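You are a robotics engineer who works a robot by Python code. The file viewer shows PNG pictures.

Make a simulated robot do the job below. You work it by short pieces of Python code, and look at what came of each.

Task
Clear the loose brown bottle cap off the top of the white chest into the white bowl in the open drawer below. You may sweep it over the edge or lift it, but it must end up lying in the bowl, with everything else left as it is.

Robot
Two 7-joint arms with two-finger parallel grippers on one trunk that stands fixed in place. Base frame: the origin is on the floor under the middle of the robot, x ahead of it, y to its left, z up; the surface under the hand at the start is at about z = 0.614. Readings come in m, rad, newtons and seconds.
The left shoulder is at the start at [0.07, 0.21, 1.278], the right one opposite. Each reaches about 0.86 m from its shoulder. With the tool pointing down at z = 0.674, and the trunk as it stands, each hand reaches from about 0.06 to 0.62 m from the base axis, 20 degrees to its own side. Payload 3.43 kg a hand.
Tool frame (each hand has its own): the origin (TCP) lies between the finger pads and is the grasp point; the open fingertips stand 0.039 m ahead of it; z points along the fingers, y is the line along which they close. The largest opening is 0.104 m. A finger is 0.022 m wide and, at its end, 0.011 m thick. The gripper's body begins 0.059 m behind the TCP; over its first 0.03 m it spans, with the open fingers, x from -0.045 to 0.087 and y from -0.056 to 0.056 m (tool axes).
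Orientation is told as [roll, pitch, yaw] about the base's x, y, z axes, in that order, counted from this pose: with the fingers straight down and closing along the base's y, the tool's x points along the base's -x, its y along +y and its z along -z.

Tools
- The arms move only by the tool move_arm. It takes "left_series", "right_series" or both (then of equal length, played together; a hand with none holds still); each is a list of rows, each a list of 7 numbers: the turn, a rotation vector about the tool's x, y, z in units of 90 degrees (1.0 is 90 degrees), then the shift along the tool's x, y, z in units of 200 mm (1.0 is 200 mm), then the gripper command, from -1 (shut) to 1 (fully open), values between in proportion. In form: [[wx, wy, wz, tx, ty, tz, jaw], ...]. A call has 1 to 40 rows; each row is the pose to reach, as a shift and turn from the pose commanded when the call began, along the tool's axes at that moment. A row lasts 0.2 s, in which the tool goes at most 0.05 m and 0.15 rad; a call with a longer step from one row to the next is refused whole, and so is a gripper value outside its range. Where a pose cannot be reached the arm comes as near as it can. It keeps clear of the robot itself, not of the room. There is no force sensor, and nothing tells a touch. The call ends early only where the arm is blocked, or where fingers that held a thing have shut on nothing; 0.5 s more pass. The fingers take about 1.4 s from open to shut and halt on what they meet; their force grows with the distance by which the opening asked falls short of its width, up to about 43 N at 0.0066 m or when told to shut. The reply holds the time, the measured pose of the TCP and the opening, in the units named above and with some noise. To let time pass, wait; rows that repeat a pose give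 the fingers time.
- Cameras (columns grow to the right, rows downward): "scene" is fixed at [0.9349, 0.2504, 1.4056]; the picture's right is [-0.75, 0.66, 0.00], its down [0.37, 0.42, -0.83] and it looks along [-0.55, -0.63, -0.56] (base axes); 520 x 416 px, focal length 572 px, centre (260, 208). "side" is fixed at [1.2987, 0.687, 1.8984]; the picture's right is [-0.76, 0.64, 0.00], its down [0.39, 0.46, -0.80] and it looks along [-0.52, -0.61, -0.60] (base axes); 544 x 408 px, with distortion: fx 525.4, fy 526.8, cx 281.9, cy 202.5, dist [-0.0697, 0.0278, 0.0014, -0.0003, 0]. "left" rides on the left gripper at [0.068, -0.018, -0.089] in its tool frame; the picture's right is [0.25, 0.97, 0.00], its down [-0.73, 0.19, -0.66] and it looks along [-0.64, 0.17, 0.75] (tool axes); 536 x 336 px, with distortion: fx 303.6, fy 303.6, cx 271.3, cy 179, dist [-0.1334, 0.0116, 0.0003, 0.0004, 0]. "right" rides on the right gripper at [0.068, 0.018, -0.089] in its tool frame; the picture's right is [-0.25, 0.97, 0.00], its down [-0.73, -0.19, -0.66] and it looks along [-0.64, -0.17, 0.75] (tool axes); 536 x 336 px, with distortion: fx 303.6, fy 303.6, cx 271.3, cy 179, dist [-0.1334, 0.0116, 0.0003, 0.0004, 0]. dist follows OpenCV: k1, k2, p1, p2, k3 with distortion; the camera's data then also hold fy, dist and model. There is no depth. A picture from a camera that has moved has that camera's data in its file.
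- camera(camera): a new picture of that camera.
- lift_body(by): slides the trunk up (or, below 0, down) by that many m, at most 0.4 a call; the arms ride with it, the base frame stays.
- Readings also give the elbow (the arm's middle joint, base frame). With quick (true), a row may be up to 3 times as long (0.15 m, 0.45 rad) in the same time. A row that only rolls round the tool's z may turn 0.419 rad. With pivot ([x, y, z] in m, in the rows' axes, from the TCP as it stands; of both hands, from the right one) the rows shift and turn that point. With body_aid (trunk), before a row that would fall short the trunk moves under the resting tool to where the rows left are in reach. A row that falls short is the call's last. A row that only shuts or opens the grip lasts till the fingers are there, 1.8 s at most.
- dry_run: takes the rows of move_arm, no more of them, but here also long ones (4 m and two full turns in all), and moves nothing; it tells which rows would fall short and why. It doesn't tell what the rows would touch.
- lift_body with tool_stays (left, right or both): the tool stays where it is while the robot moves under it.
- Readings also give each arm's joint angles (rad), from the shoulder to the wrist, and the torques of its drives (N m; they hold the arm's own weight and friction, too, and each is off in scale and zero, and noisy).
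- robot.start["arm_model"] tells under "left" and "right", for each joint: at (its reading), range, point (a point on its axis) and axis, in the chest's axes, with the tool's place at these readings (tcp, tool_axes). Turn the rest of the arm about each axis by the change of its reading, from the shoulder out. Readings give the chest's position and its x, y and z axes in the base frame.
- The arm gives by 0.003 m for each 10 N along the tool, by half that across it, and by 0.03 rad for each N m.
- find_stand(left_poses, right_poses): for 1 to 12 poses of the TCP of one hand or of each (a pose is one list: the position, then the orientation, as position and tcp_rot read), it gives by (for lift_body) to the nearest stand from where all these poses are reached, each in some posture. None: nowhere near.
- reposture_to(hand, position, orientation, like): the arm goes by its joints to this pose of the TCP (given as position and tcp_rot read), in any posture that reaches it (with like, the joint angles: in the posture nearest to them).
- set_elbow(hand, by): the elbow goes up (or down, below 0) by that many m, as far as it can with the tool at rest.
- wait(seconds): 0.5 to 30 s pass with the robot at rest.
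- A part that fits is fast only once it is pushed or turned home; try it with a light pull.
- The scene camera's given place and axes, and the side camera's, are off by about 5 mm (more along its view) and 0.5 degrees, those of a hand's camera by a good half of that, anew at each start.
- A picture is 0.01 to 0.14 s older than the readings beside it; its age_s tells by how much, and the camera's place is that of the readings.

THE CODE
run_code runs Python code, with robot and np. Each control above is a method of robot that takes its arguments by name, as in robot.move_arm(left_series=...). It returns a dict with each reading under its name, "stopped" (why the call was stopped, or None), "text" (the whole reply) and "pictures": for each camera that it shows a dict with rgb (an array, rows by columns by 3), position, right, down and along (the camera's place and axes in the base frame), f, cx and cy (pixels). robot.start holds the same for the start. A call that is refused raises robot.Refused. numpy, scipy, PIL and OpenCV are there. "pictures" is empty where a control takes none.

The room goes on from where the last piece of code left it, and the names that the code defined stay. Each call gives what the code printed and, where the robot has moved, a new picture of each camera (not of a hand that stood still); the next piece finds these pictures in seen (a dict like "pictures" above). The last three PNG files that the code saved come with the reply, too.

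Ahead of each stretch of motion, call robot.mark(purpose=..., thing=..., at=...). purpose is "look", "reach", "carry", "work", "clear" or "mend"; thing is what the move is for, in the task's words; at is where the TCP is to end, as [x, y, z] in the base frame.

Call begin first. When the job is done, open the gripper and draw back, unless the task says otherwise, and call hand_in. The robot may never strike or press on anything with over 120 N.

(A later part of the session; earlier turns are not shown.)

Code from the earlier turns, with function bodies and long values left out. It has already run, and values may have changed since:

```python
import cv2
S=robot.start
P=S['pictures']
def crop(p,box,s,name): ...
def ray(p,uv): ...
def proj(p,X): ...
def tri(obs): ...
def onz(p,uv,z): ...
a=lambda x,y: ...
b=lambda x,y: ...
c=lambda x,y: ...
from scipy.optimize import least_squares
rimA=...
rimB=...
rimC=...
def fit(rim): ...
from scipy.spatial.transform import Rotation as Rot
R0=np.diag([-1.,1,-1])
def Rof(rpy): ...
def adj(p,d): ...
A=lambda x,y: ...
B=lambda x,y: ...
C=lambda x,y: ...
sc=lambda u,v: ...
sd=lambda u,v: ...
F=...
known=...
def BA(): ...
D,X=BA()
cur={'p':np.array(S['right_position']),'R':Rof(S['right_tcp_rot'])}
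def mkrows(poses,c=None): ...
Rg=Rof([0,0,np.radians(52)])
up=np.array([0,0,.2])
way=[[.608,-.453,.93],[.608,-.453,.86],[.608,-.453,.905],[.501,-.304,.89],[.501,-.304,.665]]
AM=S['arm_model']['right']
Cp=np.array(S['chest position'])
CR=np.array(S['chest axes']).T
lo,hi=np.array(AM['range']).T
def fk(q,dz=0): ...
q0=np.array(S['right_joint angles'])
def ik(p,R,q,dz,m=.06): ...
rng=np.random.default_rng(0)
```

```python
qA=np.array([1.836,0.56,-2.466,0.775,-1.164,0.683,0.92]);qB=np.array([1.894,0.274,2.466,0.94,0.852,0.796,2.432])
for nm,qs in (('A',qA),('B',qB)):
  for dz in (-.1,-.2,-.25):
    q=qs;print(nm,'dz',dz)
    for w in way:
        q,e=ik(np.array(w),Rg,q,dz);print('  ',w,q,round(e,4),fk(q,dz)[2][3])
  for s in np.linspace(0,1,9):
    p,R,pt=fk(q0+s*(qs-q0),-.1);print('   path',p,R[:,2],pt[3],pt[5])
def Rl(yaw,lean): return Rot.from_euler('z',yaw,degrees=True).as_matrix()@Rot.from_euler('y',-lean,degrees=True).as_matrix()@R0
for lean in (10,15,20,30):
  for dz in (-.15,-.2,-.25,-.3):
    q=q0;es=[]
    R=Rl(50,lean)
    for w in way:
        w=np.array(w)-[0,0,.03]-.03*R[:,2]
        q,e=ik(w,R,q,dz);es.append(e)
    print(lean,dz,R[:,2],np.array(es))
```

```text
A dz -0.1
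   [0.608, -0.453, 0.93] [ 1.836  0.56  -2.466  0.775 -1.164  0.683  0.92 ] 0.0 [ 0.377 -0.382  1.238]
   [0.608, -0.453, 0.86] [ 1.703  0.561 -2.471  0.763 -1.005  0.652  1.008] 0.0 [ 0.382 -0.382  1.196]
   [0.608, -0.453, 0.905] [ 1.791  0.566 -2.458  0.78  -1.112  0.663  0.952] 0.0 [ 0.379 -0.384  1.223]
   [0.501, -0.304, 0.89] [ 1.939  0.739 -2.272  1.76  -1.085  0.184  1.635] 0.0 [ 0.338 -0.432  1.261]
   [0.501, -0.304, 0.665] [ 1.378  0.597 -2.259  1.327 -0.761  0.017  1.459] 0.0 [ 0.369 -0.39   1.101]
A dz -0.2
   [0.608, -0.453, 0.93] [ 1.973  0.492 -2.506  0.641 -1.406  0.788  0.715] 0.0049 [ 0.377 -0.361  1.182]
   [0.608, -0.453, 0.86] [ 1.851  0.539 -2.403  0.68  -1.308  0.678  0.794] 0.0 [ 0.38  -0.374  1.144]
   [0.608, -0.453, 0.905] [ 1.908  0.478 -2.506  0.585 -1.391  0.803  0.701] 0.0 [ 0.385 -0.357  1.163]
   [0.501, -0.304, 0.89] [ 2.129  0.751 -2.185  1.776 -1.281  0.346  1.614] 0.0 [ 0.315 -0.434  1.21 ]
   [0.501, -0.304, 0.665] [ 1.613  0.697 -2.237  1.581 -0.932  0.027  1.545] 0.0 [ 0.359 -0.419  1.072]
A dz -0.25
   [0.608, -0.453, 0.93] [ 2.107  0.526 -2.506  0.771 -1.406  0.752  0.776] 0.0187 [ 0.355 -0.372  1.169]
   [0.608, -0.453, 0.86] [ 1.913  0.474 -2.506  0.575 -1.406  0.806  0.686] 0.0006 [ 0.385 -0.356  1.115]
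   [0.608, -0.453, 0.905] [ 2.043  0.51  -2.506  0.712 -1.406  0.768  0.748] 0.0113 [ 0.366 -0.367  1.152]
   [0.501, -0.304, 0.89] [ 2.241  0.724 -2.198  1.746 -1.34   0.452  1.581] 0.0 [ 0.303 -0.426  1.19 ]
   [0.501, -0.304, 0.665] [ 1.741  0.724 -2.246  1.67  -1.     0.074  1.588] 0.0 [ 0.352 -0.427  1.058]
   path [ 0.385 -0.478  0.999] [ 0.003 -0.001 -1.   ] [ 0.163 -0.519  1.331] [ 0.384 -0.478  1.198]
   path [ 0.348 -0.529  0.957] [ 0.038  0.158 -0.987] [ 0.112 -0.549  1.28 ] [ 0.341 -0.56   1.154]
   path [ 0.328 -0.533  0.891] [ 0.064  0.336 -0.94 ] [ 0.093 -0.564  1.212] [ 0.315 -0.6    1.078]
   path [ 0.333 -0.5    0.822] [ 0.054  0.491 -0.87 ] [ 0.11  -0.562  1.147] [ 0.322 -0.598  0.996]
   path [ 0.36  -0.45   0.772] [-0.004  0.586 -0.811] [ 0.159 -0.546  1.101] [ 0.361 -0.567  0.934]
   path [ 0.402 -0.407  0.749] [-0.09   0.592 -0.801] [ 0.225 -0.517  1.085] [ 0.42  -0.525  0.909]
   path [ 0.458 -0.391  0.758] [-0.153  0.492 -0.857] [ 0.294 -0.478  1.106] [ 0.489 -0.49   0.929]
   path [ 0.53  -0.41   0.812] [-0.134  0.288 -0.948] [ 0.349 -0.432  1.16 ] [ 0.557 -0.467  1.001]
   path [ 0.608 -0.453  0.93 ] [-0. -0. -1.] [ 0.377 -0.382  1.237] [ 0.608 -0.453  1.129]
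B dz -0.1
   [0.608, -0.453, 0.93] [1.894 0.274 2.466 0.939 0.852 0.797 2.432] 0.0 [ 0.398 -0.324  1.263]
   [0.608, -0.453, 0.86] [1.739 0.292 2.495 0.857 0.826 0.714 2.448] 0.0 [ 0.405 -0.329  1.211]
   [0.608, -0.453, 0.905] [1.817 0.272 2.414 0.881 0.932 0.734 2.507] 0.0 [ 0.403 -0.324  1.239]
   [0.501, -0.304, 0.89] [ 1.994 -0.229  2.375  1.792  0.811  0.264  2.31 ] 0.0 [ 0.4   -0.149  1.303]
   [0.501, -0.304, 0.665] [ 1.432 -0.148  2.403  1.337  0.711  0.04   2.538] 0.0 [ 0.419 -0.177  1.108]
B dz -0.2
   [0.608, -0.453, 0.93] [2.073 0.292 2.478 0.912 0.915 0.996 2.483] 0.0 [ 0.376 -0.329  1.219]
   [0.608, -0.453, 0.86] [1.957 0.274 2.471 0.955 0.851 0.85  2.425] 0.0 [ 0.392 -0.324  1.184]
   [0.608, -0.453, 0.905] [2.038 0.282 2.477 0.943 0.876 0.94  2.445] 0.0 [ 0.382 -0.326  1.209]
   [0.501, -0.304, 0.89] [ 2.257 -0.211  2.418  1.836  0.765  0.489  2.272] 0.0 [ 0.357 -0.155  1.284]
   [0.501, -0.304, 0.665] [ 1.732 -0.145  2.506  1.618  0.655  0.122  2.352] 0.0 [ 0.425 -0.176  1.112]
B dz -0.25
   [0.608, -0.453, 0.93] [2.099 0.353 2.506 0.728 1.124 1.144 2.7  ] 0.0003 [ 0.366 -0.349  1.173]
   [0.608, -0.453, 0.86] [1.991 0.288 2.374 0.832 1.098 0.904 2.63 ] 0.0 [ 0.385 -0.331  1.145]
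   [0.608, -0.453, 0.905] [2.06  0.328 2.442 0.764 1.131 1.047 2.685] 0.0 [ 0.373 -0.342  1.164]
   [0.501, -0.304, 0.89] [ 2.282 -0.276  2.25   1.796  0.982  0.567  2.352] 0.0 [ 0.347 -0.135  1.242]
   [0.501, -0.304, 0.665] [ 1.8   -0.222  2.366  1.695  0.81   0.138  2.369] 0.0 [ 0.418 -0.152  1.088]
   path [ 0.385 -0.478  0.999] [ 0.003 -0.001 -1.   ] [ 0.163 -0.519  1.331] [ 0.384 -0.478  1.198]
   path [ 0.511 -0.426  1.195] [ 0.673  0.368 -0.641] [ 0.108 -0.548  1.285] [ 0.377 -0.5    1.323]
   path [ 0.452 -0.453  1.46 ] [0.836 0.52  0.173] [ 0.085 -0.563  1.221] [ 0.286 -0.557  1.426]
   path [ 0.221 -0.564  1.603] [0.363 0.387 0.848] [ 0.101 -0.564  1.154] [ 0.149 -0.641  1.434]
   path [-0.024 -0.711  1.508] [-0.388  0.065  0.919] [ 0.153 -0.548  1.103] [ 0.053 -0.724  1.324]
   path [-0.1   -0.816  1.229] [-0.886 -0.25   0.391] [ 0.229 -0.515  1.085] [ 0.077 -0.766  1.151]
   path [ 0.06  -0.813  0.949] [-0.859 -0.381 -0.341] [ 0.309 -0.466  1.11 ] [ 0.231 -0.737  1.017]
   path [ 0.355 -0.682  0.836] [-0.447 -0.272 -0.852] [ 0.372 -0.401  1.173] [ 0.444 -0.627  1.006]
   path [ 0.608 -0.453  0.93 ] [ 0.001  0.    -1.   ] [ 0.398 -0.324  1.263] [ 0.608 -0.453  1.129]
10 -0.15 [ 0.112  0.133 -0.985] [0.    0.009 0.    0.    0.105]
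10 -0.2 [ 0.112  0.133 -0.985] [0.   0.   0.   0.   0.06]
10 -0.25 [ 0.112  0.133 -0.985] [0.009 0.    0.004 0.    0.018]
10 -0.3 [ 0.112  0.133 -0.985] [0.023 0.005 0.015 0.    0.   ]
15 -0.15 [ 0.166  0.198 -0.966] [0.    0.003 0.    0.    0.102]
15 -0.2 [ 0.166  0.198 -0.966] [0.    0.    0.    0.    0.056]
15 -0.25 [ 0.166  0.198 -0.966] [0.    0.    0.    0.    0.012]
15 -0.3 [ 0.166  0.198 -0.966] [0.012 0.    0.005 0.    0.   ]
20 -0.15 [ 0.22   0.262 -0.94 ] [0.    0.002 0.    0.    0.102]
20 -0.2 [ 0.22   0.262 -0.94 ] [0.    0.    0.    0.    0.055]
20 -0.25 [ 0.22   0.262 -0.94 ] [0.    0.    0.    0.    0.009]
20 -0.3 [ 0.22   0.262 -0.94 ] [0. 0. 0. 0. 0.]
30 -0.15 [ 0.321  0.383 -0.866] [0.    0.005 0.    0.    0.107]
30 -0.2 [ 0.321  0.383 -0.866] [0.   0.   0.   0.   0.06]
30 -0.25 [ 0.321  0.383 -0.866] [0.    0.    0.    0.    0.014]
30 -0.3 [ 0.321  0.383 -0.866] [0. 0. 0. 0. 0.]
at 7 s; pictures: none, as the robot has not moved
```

```python
q=q0
for dz in np.linspace(0,-.27,7):
    q,e=ik(cur['p'],cur['R'],q,dz);print(round(dz,3),q,round(e,4),fk(q,dz)[2][3])
Rg=Rl(50,17)
from scipy.spatial.transform import Slerp
sl=Slerp([0,1],Rot.from_matrix([cur['R'],Rg]))
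hov=np.array([.608,-.453,.89])-.035*Rg[:,2]
for s in np.linspace(0,1,7):
    p=cur['p']+s*(hov-cur['p'])
    q,e=ik(p,sl(s).as_matrix(),q,-.27);print(p,q,round(e,4),fk(q,-.27)[2][3],fk(q,-.27)[2][5])
for w in way:
    p=np.array(w)-[0,0,.03]-.035*Rg[:,2]
    q,e=ik(p,Rg,q,-.27);print(p,q,round(e,4),fk(q,-.27)[2][3],fk(q,-.27)[2][5])
```

```text
0.0 [-0.394  2.076  0.211  1.893 -1.201  0.37   2.114] 0.0 [ 0.167 -0.517  1.431]
-0.045 [-0.312  2.122  0.23   1.863 -1.284  0.463  2.08 ] 0.0 [ 0.158 -0.508  1.407]
-0.09 [-0.261  2.173  0.267  1.807 -1.376  0.553  2.021] 0.0 [ 0.153 -0.498  1.382]
-0.135 [-0.206  2.285  0.212  1.738 -1.377  0.678  1.957] 0.0 [ 0.149 -0.474  1.37 ]
-0.18 [-0.178  2.406  0.151  1.644 -1.384  0.81   1.866] 0.0 [ 0.148 -0.444  1.356]
-0.225 [-0.159  2.506  0.096  1.547 -1.406  0.923  1.762] 0.0057 [ 0.146 -0.418  1.333]
-0.27 [-0.079  2.506  0.099  1.54  -1.406  0.933  1.762] 0.034 [ 0.124 -0.418  1.293]
[ 0.388 -0.48   1.097] [-0.079  2.506  0.099  1.54  -1.406  0.933  1.762] 0.034 [ 0.124 -0.418  1.293] [ 0.364 -0.481  1.274]
[ 0.424 -0.477  1.068] [-0.228  2.506  0.168  1.427 -1.406  0.937  1.605] 0.013 [ 0.165 -0.416  1.283] [ 0.404 -0.482  1.259]
[ 0.459 -0.474  1.039] [-0.367  2.505  0.224  1.324 -1.362  0.946  1.474] 0.0 [ 0.203 -0.415  1.268] [ 0.443 -0.485  1.238]
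[ 0.495 -0.471  1.01 ] [-0.462  2.473  0.274  1.29  -1.244  0.92   1.419] 0.0 [ 0.224 -0.423  1.25 ] [ 0.471 -0.489  1.207]
[ 0.53  -0.467  0.981] [-0.57   2.464  0.297  1.232 -1.108  0.925  1.35 ] 0.0 [ 0.248 -0.425  1.231] [ 0.501 -0.494  1.177]
[ 0.566 -0.464  0.952] [-0.695  2.472  0.314  1.141 -0.97   0.957  1.268] 0.0 [ 0.275 -0.423  1.209] [ 0.532 -0.5    1.146]
[ 0.601 -0.461  0.923] [-0.829  2.5    0.301  1.022 -0.787  1.028  1.214] 0.0 [ 0.304 -0.415  1.183] [ 0.564 -0.505  1.114]
[ 0.601 -0.461  0.933] [-0.849  2.506  0.365  0.958 -0.922  1.038  1.109] 0.0 [ 0.309 -0.412  1.181] [ 0.564 -0.505  1.124]
[ 0.601 -0.461  0.863] [-0.908  2.433  0.354  1.103 -0.714  0.892  1.259] 0.0 [ 0.307 -0.433  1.157] [ 0.564 -0.505  1.054]
[ 0.601 -0.461  0.908] [-0.845  2.481  0.315  1.048 -0.768  0.991  1.229] 0.0 [ 0.304 -0.42   1.177] [ 0.564 -0.505  1.099]
[ 0.494 -0.312  0.893] [-0.537  2.339  0.462  1.924 -0.781  0.5    1.723] 0.0 [ 0.226 -0.456  1.215] [ 0.457 -0.357  1.084]
[ 0.494 -0.312  0.668] [-1.078  2.403  0.297  1.867 -0.305  0.09   1.675] 0.0 [ 0.321 -0.442  1.11 ] [ 0.457 -0.357  0.859]
at 7 s; pictures: none, as the robot has not moved
```

```python
SC=adj(P['scene'],D['scene']);SD=adj(P['side'],D['side'])
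obs=[(SC,(40+x/5,y/5)) for x,y in [(174,158),(210,158),(280,137),(360,104),(440,66),(500,31),(538,3)]]+[(SD,(100+x/4,y/4)) for x,y in [(368,428),(395,434),(430,427),(470,410),(500,390),(518,368),(519,355)]]
def res(x):
    n=np.array([x[3],x[4],1]);n/=np.linalg.norm(n);r=[]
    u=np.cross(n,[0,1,0]);u/=np.linalg.norm(u);v=np.cross(n,u);t=np.linspace(0,2*np.pi,2000)[:,None]
    circ=x[:3]+x[5]*(np.cos(t)*u+np.sin(t)*v)
    pc={id(SC):proj(SC,circ),id(SD):proj(SD,circ)}
    return [np.linalg.norm(pc[id(p)]-uv,axis=1).min() for p,uv in obs]
r=least_squares(res,[.475,-.65,1.155,.3,-.3,.07],x_scale=[.01,.01,.01,.1,.1,.01],max_nfev=60);print(r.x,r.fun)
def Rl2(yaw,ly,lx): return Rot.from_euler('ZYX',[yaw,-ly,-lx],degrees=True).as_matrix()@R0
for ly,lx in ((6,2),(6,4),(8,2),(8,3),(8,4),(10,2),(10,3)):
  for dz in (-.18,-.21,-.24):
    q=q0;es=[];R=Rl2(50,ly,lx)
    for z in (.89,.86,.827):
        q,e=ik(np.array([.608,-.453,z])-.04*R[:,2],R,q,dz);es.append(e)
    print(ly,lx,dz,np.array(es),q,fk(q,dz)[2][5])
```

```text
[ 0.47  -0.66   1.15   0.262 -0.276  0.067] [0.241 0.185 0.111 0.055 0.052 0.225 0.021 0.454 0.319 0.036 0.21  0.258 0.016 0.009]
6 2 -0.18 [0.    0.    0.001] [-1.092  2.506  0.39   1.109 -0.742  0.708  1.292] [ 0.584 -0.467  1.065]
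6 2 -0.21 [0.002 0.    0.   ] [-1.092  2.489  0.541  1.032 -0.975  0.7    1.132] [ 0.585 -0.467  1.065]
6 2 -0.24 [0.008 0.002 0.   ] [-1.092  2.493  0.662  0.94  -1.168  0.687  0.989] [ 0.585 -0.467  1.065]
6 4 -0.18 [0. 0. 0.] [-1.089  2.479  0.451  1.143 -0.796  0.628  1.272] [ 0.579 -0.461  1.065]
6 4 -0.21 [0. 0. 0.] [-1.083  2.455  0.602  1.084 -1.006  0.608  1.135] [ 0.579 -0.461  1.065]
6 4 -0.24 [0.002 0.    0.   ] [-1.092  2.449  0.756  0.994 -1.208  0.573  0.995] [ 0.579 -0.461  1.065]
8 2 -0.18 [0. 0. 0.] [-1.092  2.477  0.414  1.113 -0.737  0.702  1.281] [ 0.58  -0.473  1.064]
8 2 -0.21 [0. 0. 0.] [-1.092  2.453  0.583  1.044 -0.98   0.68   1.118] [ 0.58  -0.473  1.064]
8 2 -0.24 [0.004 0.    0.   ] [-1.092  2.456  0.706  0.956 -1.17   0.664  0.982] [ 0.58  -0.473  1.064]
8 3 -0.18 [0. 0. 0.] [-1.059  2.491  0.336  1.164 -0.644  0.689  1.354] [ 0.577 -0.47   1.064]
8 3 -0.21 [0. 0. 0.] [-1.048  2.46   0.492  1.111 -0.876  0.679  1.204] [ 0.577 -0.47   1.064]
8 3 -0.24 [0.001 0.    0.   ] [-1.092  2.434  0.752  0.984 -1.188  0.608  0.986] [ 0.577 -0.47   1.064]
8 4 -0.18 [0. 0. 0.] [-1.032  2.505  0.272  1.206 -0.566  0.672  1.414] [ 0.574 -0.468  1.064]
8 4 -0.21 [0. 0. 0.] [-1.002  2.48   0.381  1.175 -0.749  0.683  1.303] [ 0.574 -0.468  1.064]
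8 4 -0.24 [0. 0. 0.] [-1.05   2.43   0.678  1.055 -1.108  0.611  1.061] [ 0.574 -0.468  1.064]
10 2 -0.18 [0. 0. 0.] [-1.04   2.499  0.241  1.175 -0.498  0.738  1.431] [ 0.575 -0.479  1.063]
10 2 -0.21 [0. 0. 0.] [-1.024  2.461  0.408  1.127 -0.76   0.736  1.264] [ 0.575 -0.479  1.063]
10 2 -0.24 [0. 0. 0.] [-1.087  2.422  0.732  0.98  -1.156  0.651  0.986] [ 0.575 -0.479  1.063]
10 3 -0.18 [0. 0. 0.] [-1.021  2.505  0.208  1.207 -0.458  0.71   1.464] [ 0.572 -0.477  1.063]
10 3 -0.21 [0. 0. 0.] [-0.983  2.482  0.303  1.185 -0.632  0.731  1.36 ] [ 0.572 -0.477  1.063]
10 3 -0.24 [0. 0. 0.] [-0.966  2.464  0.424  1.133 -0.834  0.741  1.232] [ 0.572 -0.477  1.063]
at 7 s; pictures: none, as the robot has not moved
```

```python
Rg=Rl2(50,9,3)
def jaw(w): return w/.104*2-1
def bez(ctrl,s):
    c=np.array(ctrl,float)
    while len(c)>1: c=c[:-1]*(1-s)+c[1:]*s
    return c[0]
def path(ctrl,R1,j0,j1,n,c=None):
    c=c or cur
    sl=Slerp([0,1],Rot.from_matrix([c['R'],R1]));out=[]
    for i in range(1,n+1):
        t=i/n;s=min(1,.3*t+.7*(3*t*t-2*t**3))
        out.append((bez([c['p']]+list(ctrl),s),sl(s).as_matrix(),j0+(j1-j0)*s))
    return out
hov=np.array([.608,-.453,.883])-.04*Rg[:,2]
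mid=np.array([.49,-.41,.93])
ps=path([mid+up,hov+up],Rg,1,jaw(.062),11)+[(hov+up-[0,0,d],Rg,.2) for d in (.03,.06)]
print(robot.dry_run(right_series=mkrows(ps))['text'])
```

```text
every row is in reach
at 7 s; pictures: scene, side
```

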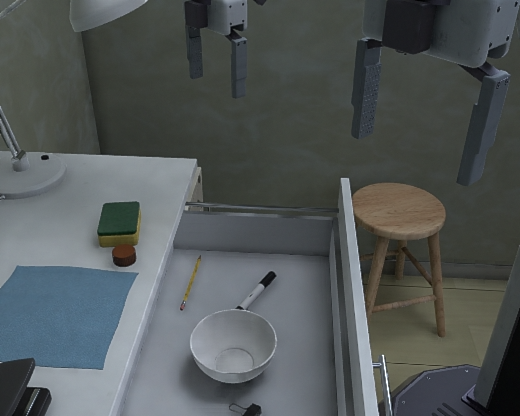

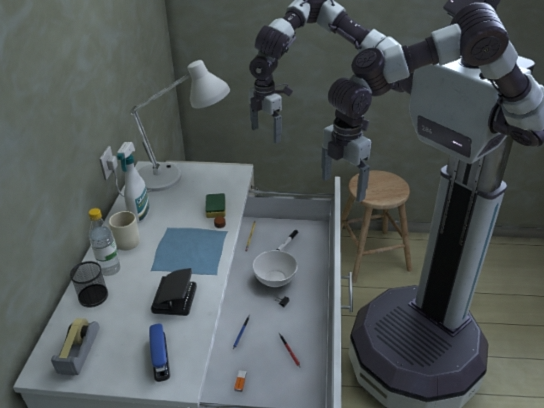

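```python
robot.mark(purpose='reach',thing='brown bottle cap',at=[float(v) for v in hov])
r1=robot.lift_body(by=-.2);print(r1['text'])
cur['p']=cur['p']-up
```

```text
time_s: 9.9
left_position: [0.5279, -0.0051, 1.0074]
left_tcp_rot: [0.002, 0.002, 0.001]
left_finger_gap: 0.1039
left_joint angles: [2.464, -0.127, -2.482, 1.485, -0.559, 0.955, -3.009]
left_joint torques: [16.27, 5.5, 1.86, -5.84, 0.02, 0.04, -0.05]
left_elbow: [0.3067, 0.1457, 1.3372]
right_position: [0.3868, -0.4815, 0.8961]
right_tcp_rot: [0.003, 0.003, 0.003]
right_finger_gap: 0.1039
right_joint angles: [-0.377, 2.072, 0.211, 1.911, -1.211, 0.365, 2.126]
right_joint torques: [15.08, 14.16, 6.3, -2.38, -0.07, 0.0, 0.03]
right_elbow: [0.1621, -0.5185, 1.2287]
trunk travel left (down, up): [-0.573, 0.367]
chest position: [0.0041, -0.0012, 1.0774]
chest axes: [[1.0, 0.0, -0.0033], [0.0, 1.0, 0.0022], [0.0033, -0.0022, 1.0]]
at 10 s; pictures: scene, right, left, side
```

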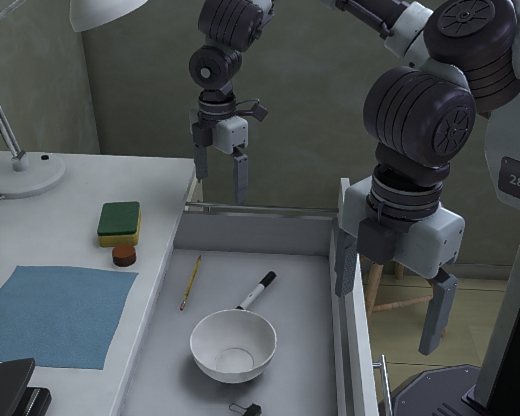

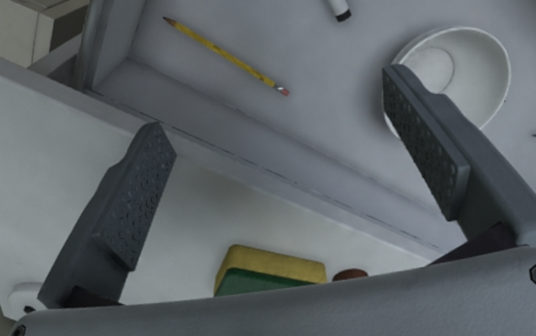

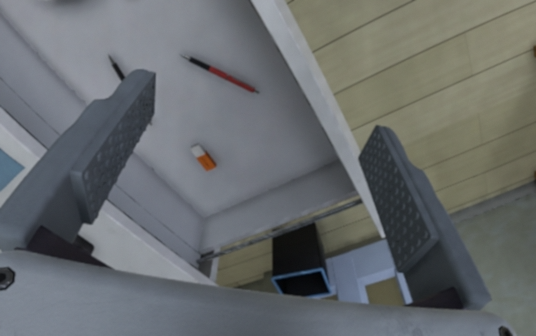

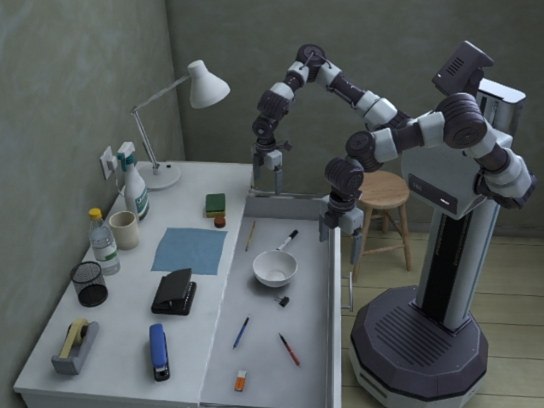

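```python
P1=dict(seen)
def go(ps):
    r=robot.move_arm(right_series=[[float(v) for v in row] for row in mkrows(ps)])
    cur['p']=np.array(ps[-1][0]);cur['R']=ps[-1][1]
    print('stopped',r['stopped'],'aim',cur['p'].round(4).tolist())
    print('\n'.join(l for l in r['text'].split('\n') if not l.startswith('left')))
    return r
r2=go(path([mid,hov],Rg,1,jaw(.062),11))
```

```text
stopped None aim [0.6024, -0.4564, 0.9225]
time_s: 17.1
right_position: [0.6023, -0.4576, 0.9216]
right_tcp_rot: [-0.056, -0.155, 0.875]
right_finger_gap: 0.0606
right_joint angles: [-0.901, 2.508, 0.325, 1.166, -0.771, 0.785, 1.292]
right_joint torques: [28.9, 6.54, 3.75, -4.48, 0.13, 0.11, 0.02]
right_elbow: [0.3187, -0.4119, 1.2385]
right joints allow a turn about the tool's z of: [2.094, -4.363]
trunk travel left (down, up): [-0.573, 0.367]
chest position: [0.0045, -0.0027, 1.0769]
chest axes: [[1.0, 0.0, -0.0042], [0.0, 1.0, 0.0019], [0.0042, -0.0019, 1.0]]
at 17 s; pictures: scene, right, side
```

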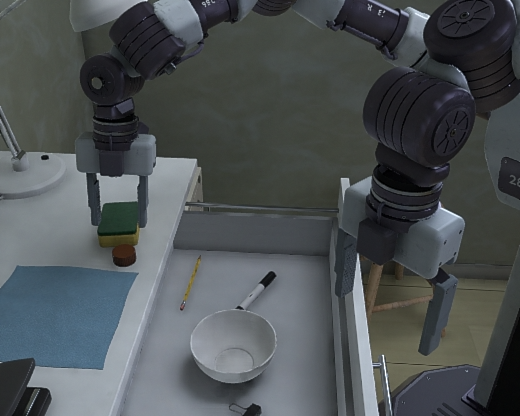

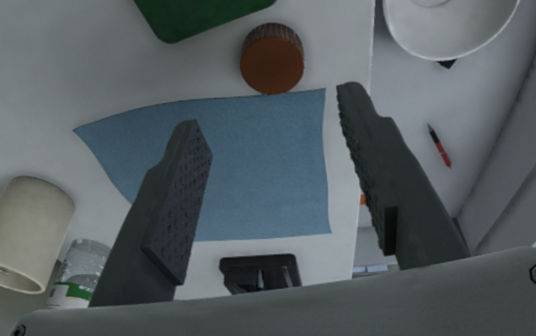

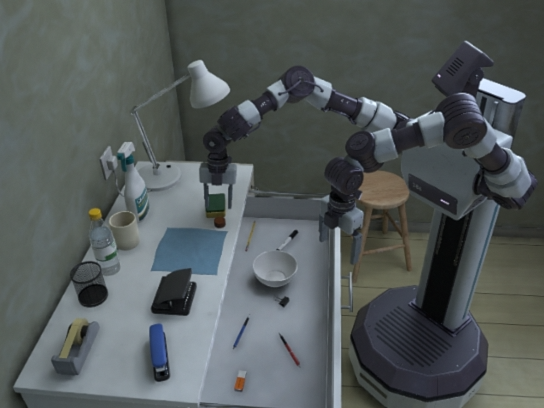

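```python
P2=dict(seen)
crop(P2['right'],(150,0,400,170),5,'a.png')
crop(P2['scene'],(70,160,170,280),9,'b.png')
crop(P1['right'],(200,10,530,300),4,'c.png')
```

```text
at 17 s; pictures: a.png, b.png, c.png
```

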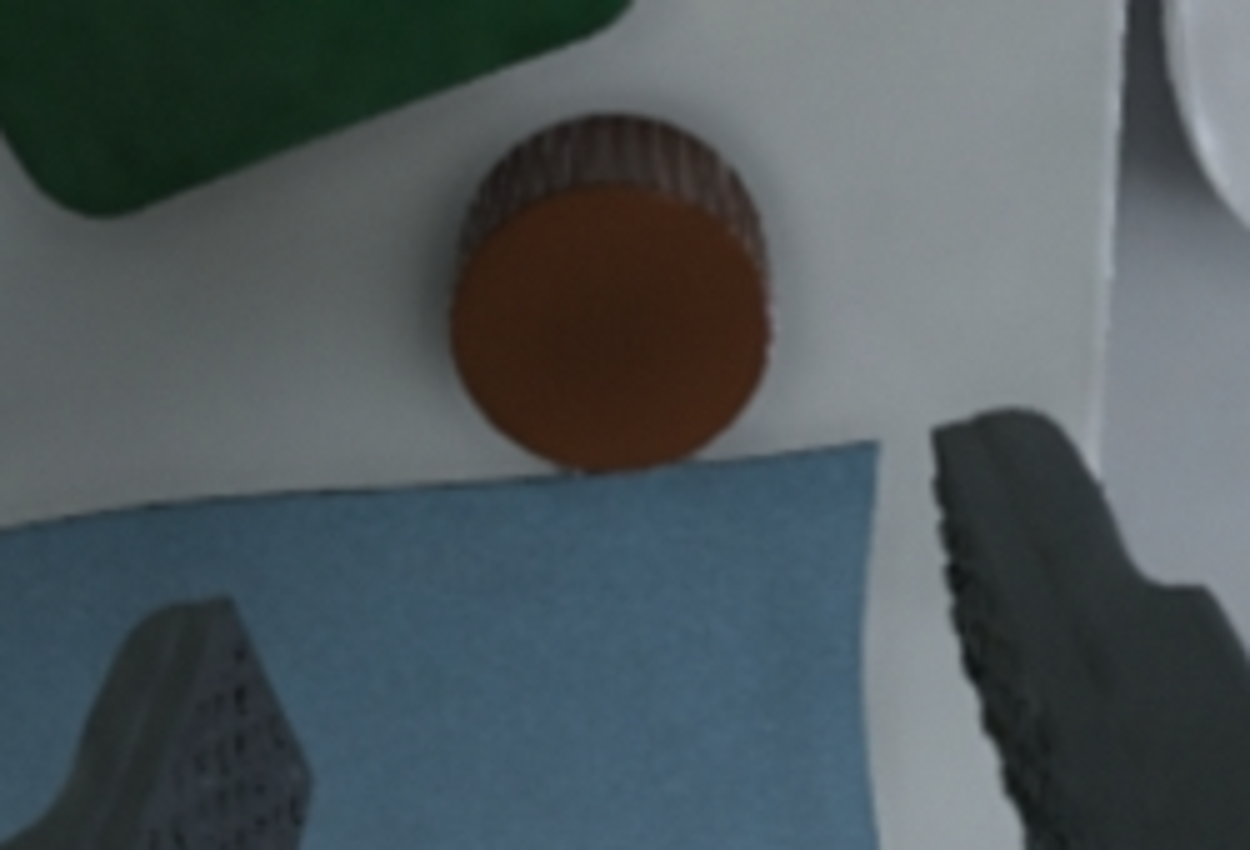

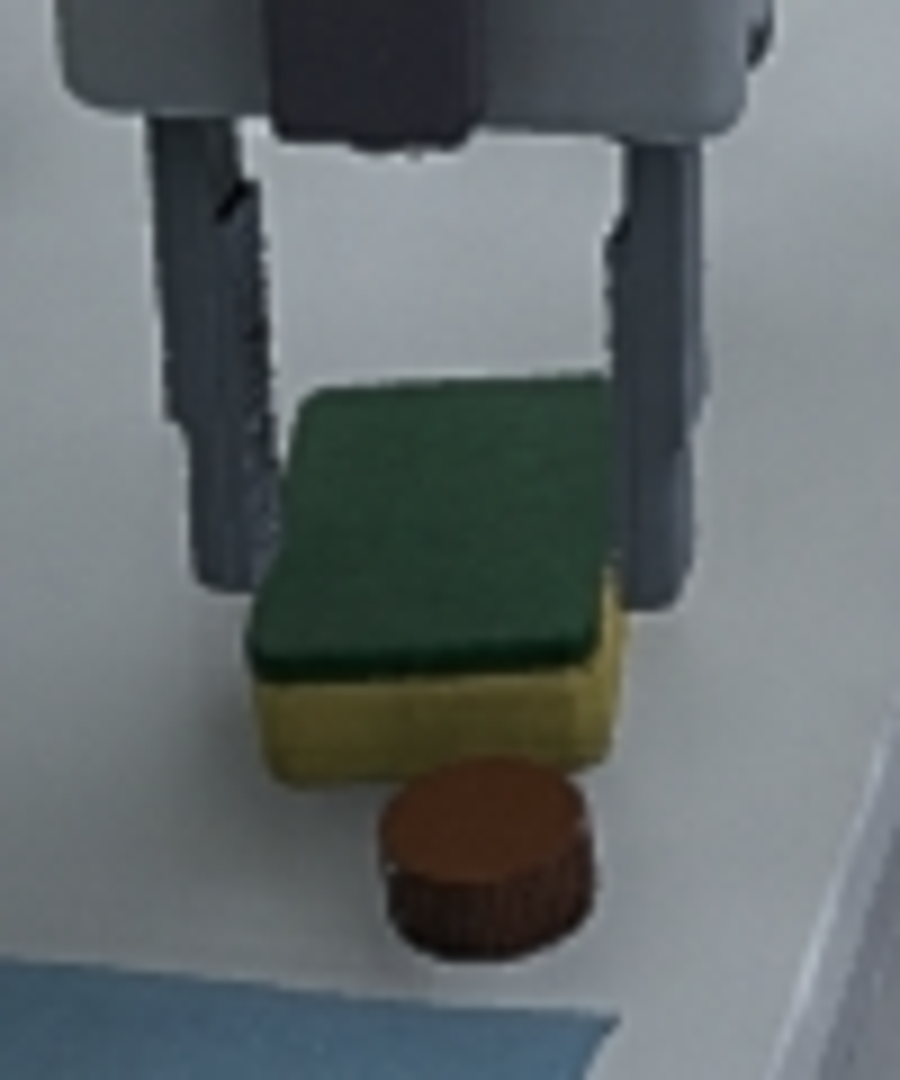

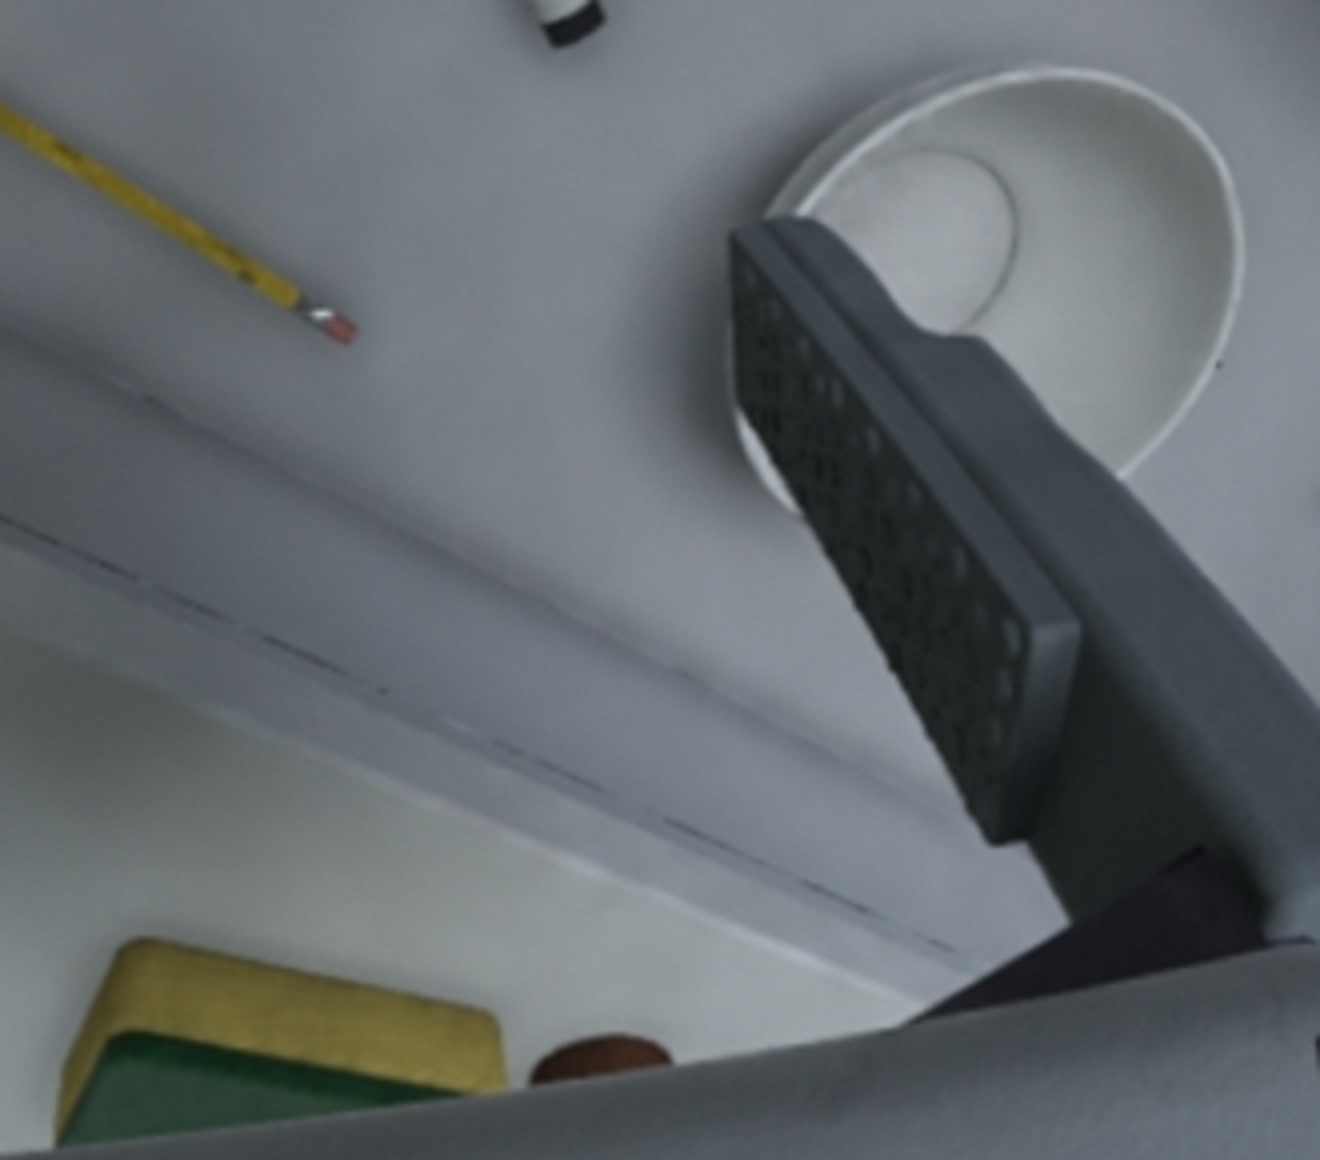

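```python
E=lambda x,y:('right',P2['right'],(150+x/5,y/5))
G=lambda x,y:('right',P1['right'],(200+x/4,10+y/4))
F['cap'].append(E(610,333));F['cl'].append(E(879,440));F['cl2'].append(('right',P2['right'],(332,233.5)));F['cl3'].append(('right',P2['right'],(72.5,129.5)))
F['er'].append(G(350,337));F['bowl'].append(G(917,242))
# open fingertips' inner corners in the first hand picture
Rs=Rof(S['right_tcp_rot']);ts=np.array(S['right_position'])
for loc,uv in (([.011,.052,.039],(382.3,68)),([-.011,.052,.039],(383.8,110)),([.011,-.052,.039],(159,122)),([-.011,-.052,.039],(176,154))):
    print(proj(P['right'],ts+Rs@loc),uv)
D,X=BA()
np.set_printoptions(precision=4)
for k in D: print(k,D[k])
for k in X: print(k,X[k])
SC=adj(P['scene'],D['scene']);SD=adj(P['side'],D['side']);H2=adj(P2['right'],D['right'])
R2=Rof(r2['right_tcp_rot']);t2=np.array(r2['right_position'])
def intool(p,uv,R,t,ax,val):
    o,v=ray(p,uv);o=R.T@(o-t);v=R.T@v;return o+v*(val-o[ax])/v[ax]
H0=adj(P['right'],D['right'])
for uv,y in (((382.3,68),.052),((383.8,110),.052),((159,122),-.052),((176,154),-.052)): print('open',intool(H0,uv,Rs,ts,1,y))
for uv,y in ((E(932,430)[2],.0303),(E(232,597)[2],-.0303),(E(315,775)[2],-.0303)): print('now',intool(H2,uv,R2,t2,1,y))
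for x,y in ((255,592),(622,608)): print('scene',intool(SC,(70+x/9,160+y/9),R2,t2,0,-.011))
z=X['cap'][2]
top=np.array([onz(H2,E(*q)[2],z) for q in [(451,330),(480,243),(540,197),(610,182),(690,203),(750,260),(771,330),(745,408),(690,457),(610,475),(530,455),(475,405)]])
f=least_squares(lambda q:np.linalg.norm(top[:,:2]-q[:2],axis=1)-q[2],[.6,-.45,.02]);print('top circle',f.x,np.abs(f.fun).max())
g=least_squares(lambda zz:[np.linalg.norm(onz(H2,E(*q)[2],zz[0])[:2]-f.x[:2])-f.x[2] for q in [(612,112),(550,127),(680,128)]],[.82]);print('bottom z',g.x)
g=least_squares(lambda zz:[np.linalg.norm(onz(SC,(70+x/9,160+y/9),zz[0])[:2]-f.x[:2])-f.x[2] for x,y in [(480,960),(430,951),(540,949)]],[.82]);print('bottom z scene',g.x)
```

```text
[[380.471  67.184]] (382.3, 68)
[[382.505 110.646]] (383.8, 110)
[[162.366 119.649]] (159, 122)
[[181.425 154.602]] (176, 154)
cost 11.03086903203177
scene [-0.0004 -0.0024  0.003   0.0129  0.0065 -0.0077]
side [-0.0008  0.     -0.0022 -0.0008 -0.0027  0.0034]
right [ 0.0015 -0.0011  0.0019  0.0017  0.0034 -0.0001]
cap [ 0.6081 -0.4511  0.8398]
cl [ 0.6087 -0.4067  0.8214]
cl2 [ 0.7468 -0.2678  0.8213]
er [ 0.4915 -0.4818  0.6184]
bowl [ 0.5001 -0.3015  0.6259]
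s1 [ 0.5714 -0.4733  0.848 ]
s2 [ 0.6225 -0.5073  0.8513]
s3 [ 0.5192 -0.5476  0.8503]
s4 [ 0.5709 -0.5826  0.8512]
cl3 [ 0.7484 -0.5466  0.8237]
shadeL [ 0.5325 -0.673   1.1311]
shadeR [ 0.42   -0.6188  1.1764]
front [ 0.1015 -0.4206  0.8007]
corner [ 0.2902 -0.6918  0.8003]
button [ 0.5734 -0.8313  0.8441]
open [0.0142 0.052  0.0317]
open [-0.0057  0.052   0.032 ]
open [ 0.0099 -0.052   0.0406]
open [-0.0098 -0.052   0.04  ]
now [0.0168 0.0303 0.0123]
now [ 0.0072 -0.0303  0.0325]
now [-0.0133 -0.0303  0.0323]
scene [-0.011  -0.0305  0.0312]
scene [-0.011   0.0326  0.0311]
top circle [ 0.6088 -0.4506  0.0184] 0.00028193208743499884
bottom z [0.8209]
bottom z scene [0.8225]
at 17 s; pictures: none, as the robot has not moved
```

```python
for loc,uv in (([.0105,.052,.039],(382.3,68)),([-.0105,.052,.039],(383.8,110)),([.0105,-.052,.039],(159,122)),([-.0105,-.052,.039],(176,154))):
    known.append((ts+Rs@loc,('right',P['right'],uv)))
D,X=BA()
for k in D: print(k,D[k])
for k in ('cap','cl','cl2','bowl','er'): print(k,X[k])
SC=adj(P['scene'],D['scene']);SD=adj(P['side'],D['side']);H2=adj(P2['right'],D['right'])
def res(v):
    L=np.array([[.0105,.0303,0],[.0105,-.0303,0],[-.0105,-.0303,0]])+v
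    return (proj(H2,t2+L@R2.T)-[E(932,430)[2],E(232,597)[2],E(315,775)[2]]).ravel()
f=least_squares(res,[0,0,.03]);print('tips',f.x,f.fun)
for x,y in ((255,592),(622,608)): print('scene',intool(SC,(70+x/9,160+y/9),R2,t2,0,-.011))
rimG=[G(*q)[1:] for q in [(805,208),(880,135),(970,85),(1060,72),(1150,97),(1215,160),(1240,255),(1210,360),(1130,467),(780,500),(732,400)]]
print(fit([(SC,uv) for p,uv in rimA]+[(adj(p,D['right']),uv) for p,uv in rimB+rimG]+[(SD,uv) for p,uv in rimC]))
Rp=Rl2(50,9,2)
gp=np.array([X['cap'][0],X['cap'][1],.8272])-.030*Rp[:,2];print(gp)
ps=path([gp+[0,0,.04],gp],Rp,jaw(.062),jaw(.054),6)
print(robot.dry_run(right_series=mkrows(ps))['text'])
```

```text
cost 13.692832648293006
scene [-0.0002 -0.0028  0.0019  0.012   0.0055 -0.0072]
side [-0.0003 -0.0003 -0.0038 -0.0013 -0.0034  0.0038]
right [-0.0003 -0.0009  0.0033  0.0004  0.0072 -0.0005]
cap [ 0.6096 -0.4514  0.8398]
cl [ 0.6101 -0.407   0.8213]
cl2 [ 0.748  -0.2677  0.8214]
bowl [ 0.5013 -0.3019  0.6252]
er [ 0.4928 -0.4823  0.618 ]
tips [-0.0021  0.0002  0.0294] [-0.4912 -0.5506 -0.146  -0.5567  0.743   1.2454]
scene [-0.011  -0.0316  0.0316]
scene [-0.011   0.0316  0.0315]
(array([ 0.5026, -0.3035,  0.683 ,  0.0734]), np.float64(0.002668693511295464))
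[ 0.6058 -0.4543  0.8568]
every row is in reach
at 17 s; pictures: scene, side
```

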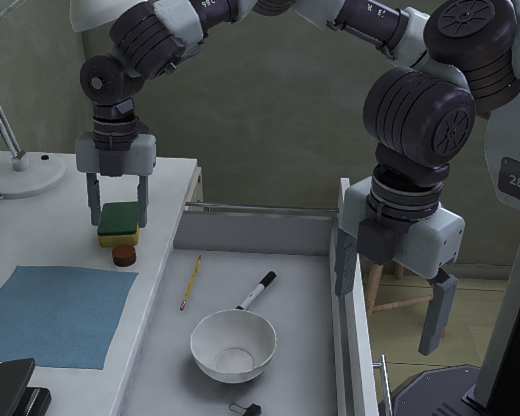

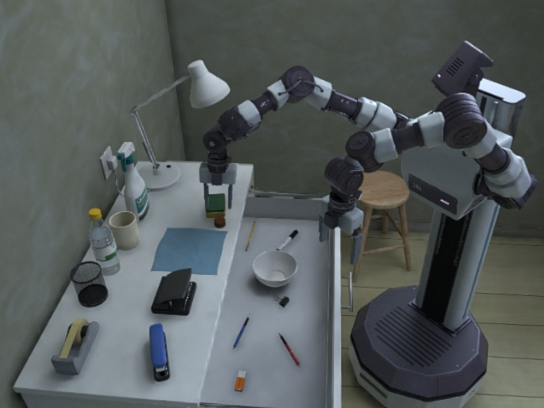

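```python
gp=gp+[-.0003,.0008,.0005]
robot.mark(purpose='reach',thing='brown bottle cap',at=[float(v) for v in gp])
r3=go(path([gp+[0,0,.04],gp],Rp,jaw(.062),jaw(.054),6))
P3={k:robot.camera(camera=k)['pictures'][k] for k in ('scene','right')}
crop(P3['right'],(150,40,400,240),5,'a.png')
crop(P3['scene'],(80,190,170,285),10,'b.png')
```

```text
stopped None aim [0.6055, -0.4535, 0.8573]
time_s: 19.1
right_position: [0.6026, -0.4544, 0.8582]
right_tcp_rot: [-0.042, -0.153, 0.872]
right_finger_gap: 0.0532
right_joint angles: [-1.028, 2.475, 0.37, 1.176, -0.698, 0.695, 1.325]
right_joint torques: [30.02, 5.41, 3.47, -3.21, 0.29, 0.06, -0.12]
right_elbow: [0.3285, -0.4231, 1.2002]
right joints allow a turn about the tool's z of: [1.92, -4.538]
trunk travel left (down, up): [-0.573, 0.367]
chest position: [0.0046, -0.0027, 1.0769]
chest axes: [[1.0, 0.0, -0.0043], [0.0, 1.0, 0.0019], [0.0043, -0.0019, 1.0]]
at 21 s; pictures: scene, right, side, a.png, b.png
```

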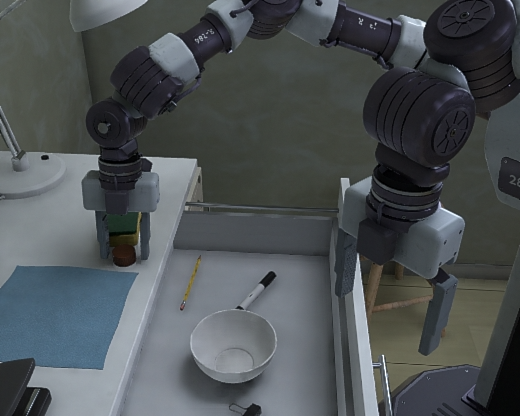

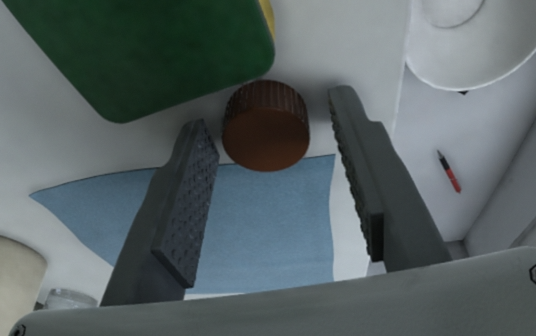

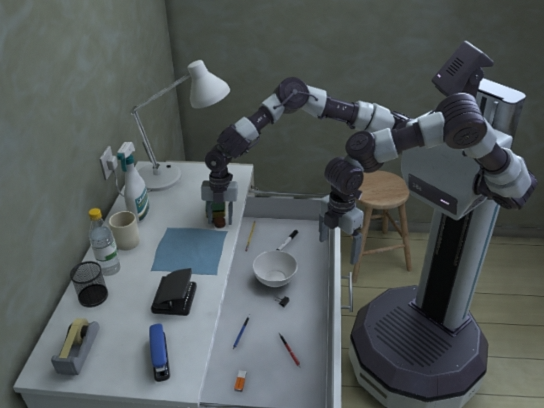

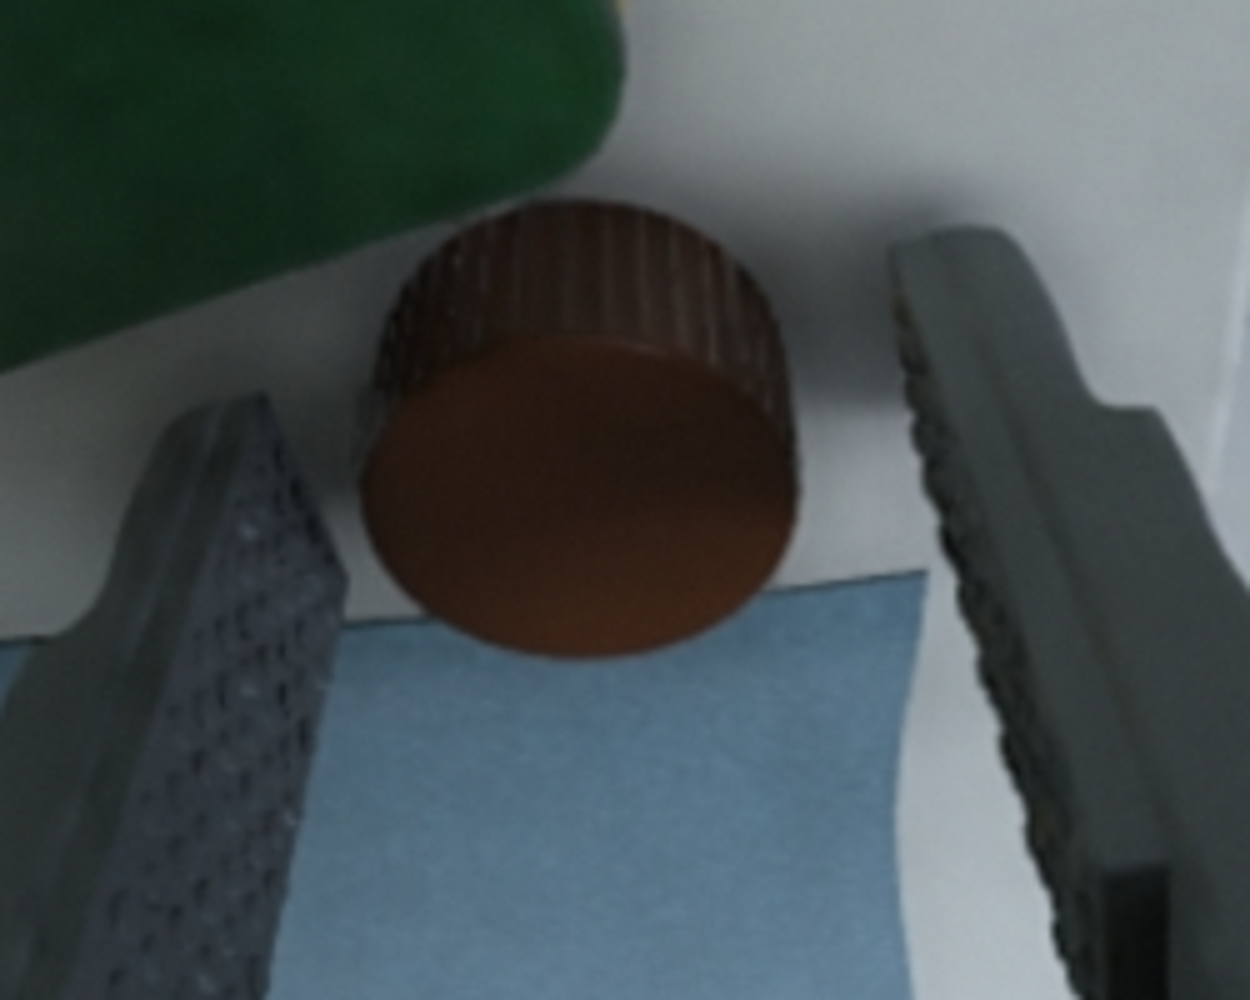

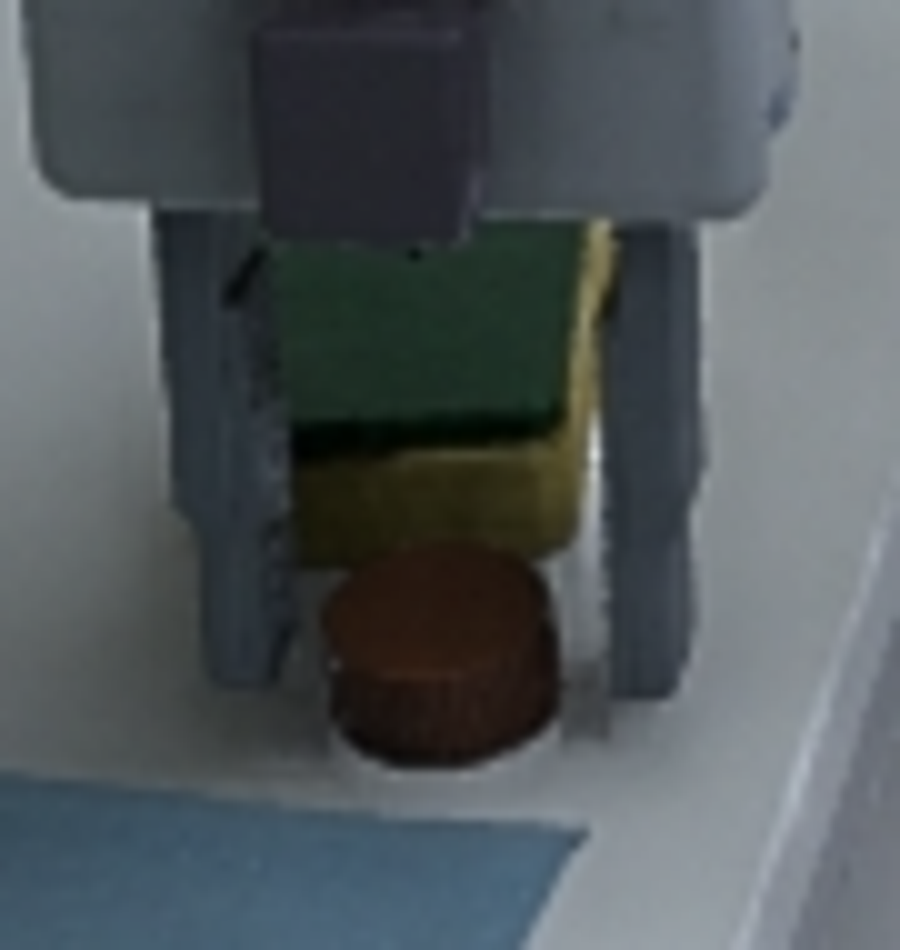

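```python
rr=robot.camera(camera='right');print([k for k in rr])
H3=adj(P3['right'],D['right'])
# tool pose from the camera's pose
def toolpose(p):
    M2=np.stack([P2['right'][k] for k in ('right','down','along')],1);M=np.stack([p[k] for k in ('right','down','along')],1)
    R=M@M2.T@R2;return R,p['position']+M@M2.T@(t2-P2['right']['position'])
R3,t3=toolpose(P3['right']);print(t3)
px=[(150+x/5,40+y/5) for x,y in [(361,490),(400,405),(470,358),(570,338),(680,356),(765,415),(799,500),(765,590),(690,642),(585,660),(480,640),(395,580)]]
f=least_squares(lambda q:[np.linalg.norm(onz(H3,uv,q[2])[:2]-q[:2])-.0183 for uv in px],[.61,-.45,.84]);print(f.x,np.abs(f.fun).max(),'in tool',R3.T@(f.x-t3))
def res(v):
    L=np.array([[.0105,.0266,0],[.0105,-.0266,0],[-.0105,-.0266,0]])+v
    return (proj(H3,t3+L@R3.T)-np.array([[890,245],[265,392],[349,580]])/5-[150,40]).ravel()
g=least_squares(res,[0,0,.03]);print('tips',g.x,t3+R3@g.x)
```

```text
['stopped', 'text', 'taken', 'pictures']
[ 0.6009 -0.4548  0.858 ]
[ 0.6085 -0.4505  0.8397] 0.0002969351627112836 in tool [-0.0052 -0.0023  0.0194]
tips [-0.0016  0.0002  0.0272] [ 0.6053 -0.451   0.8313]
at 24 s; pictures: none, as the robot has not moved
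```

```python
d=np.array([.0022,0,-.0062]);p0=cur['p'].copy()
robot.mark(purpose='reach',thing='brown bottle cap',at=[float(v) for v in p0+d])
JG=jaw(.030)
r4=go([(p0+.5*d,Rp,jaw(.049)),(p0+d,Rp,jaw(.044)),(p0+d,Rp,JG)])
P4={k:robot.camera(camera=k)['pictures'][k] for k in ('scene','right')}
crop(P4['right'],(150,40,400,240),5,'a.png')
crop(P4['scene'],(80,190,170,285),10,'b.png')
```

```text
stopped None aim [0.6077, -0.4535, 0.8511]
time_s: 25.9
right_position: [0.6052, -0.4538, 0.8517]
right_tcp_rot: [-0.036, -0.152, 0.872]
right_finger_gap: 0.0374
right_joint angles: [-1.052, 2.482, 0.374, 1.15, -0.689, 0.709, 1.323]
right_joint torques: [28.57, 6.21, 3.41, -3.51, 0.22, 0.0, 0.04]
right_elbow: [0.3341, -0.4182, 1.1978]
right joints allow a turn about the tool's z of: [1.745, -4.538]
trunk travel left (down, up): [-0.573, 0.367]
chest position: [0.0046, -0.0027, 1.0769]
chest axes: [[1.0, 0.0, -0.0043], [0.0, 1.0, 0.0019], [0.0043, -0.0019, 1.0]]
at 27 s; pictures: scene, right, side, a.png, b.png
```

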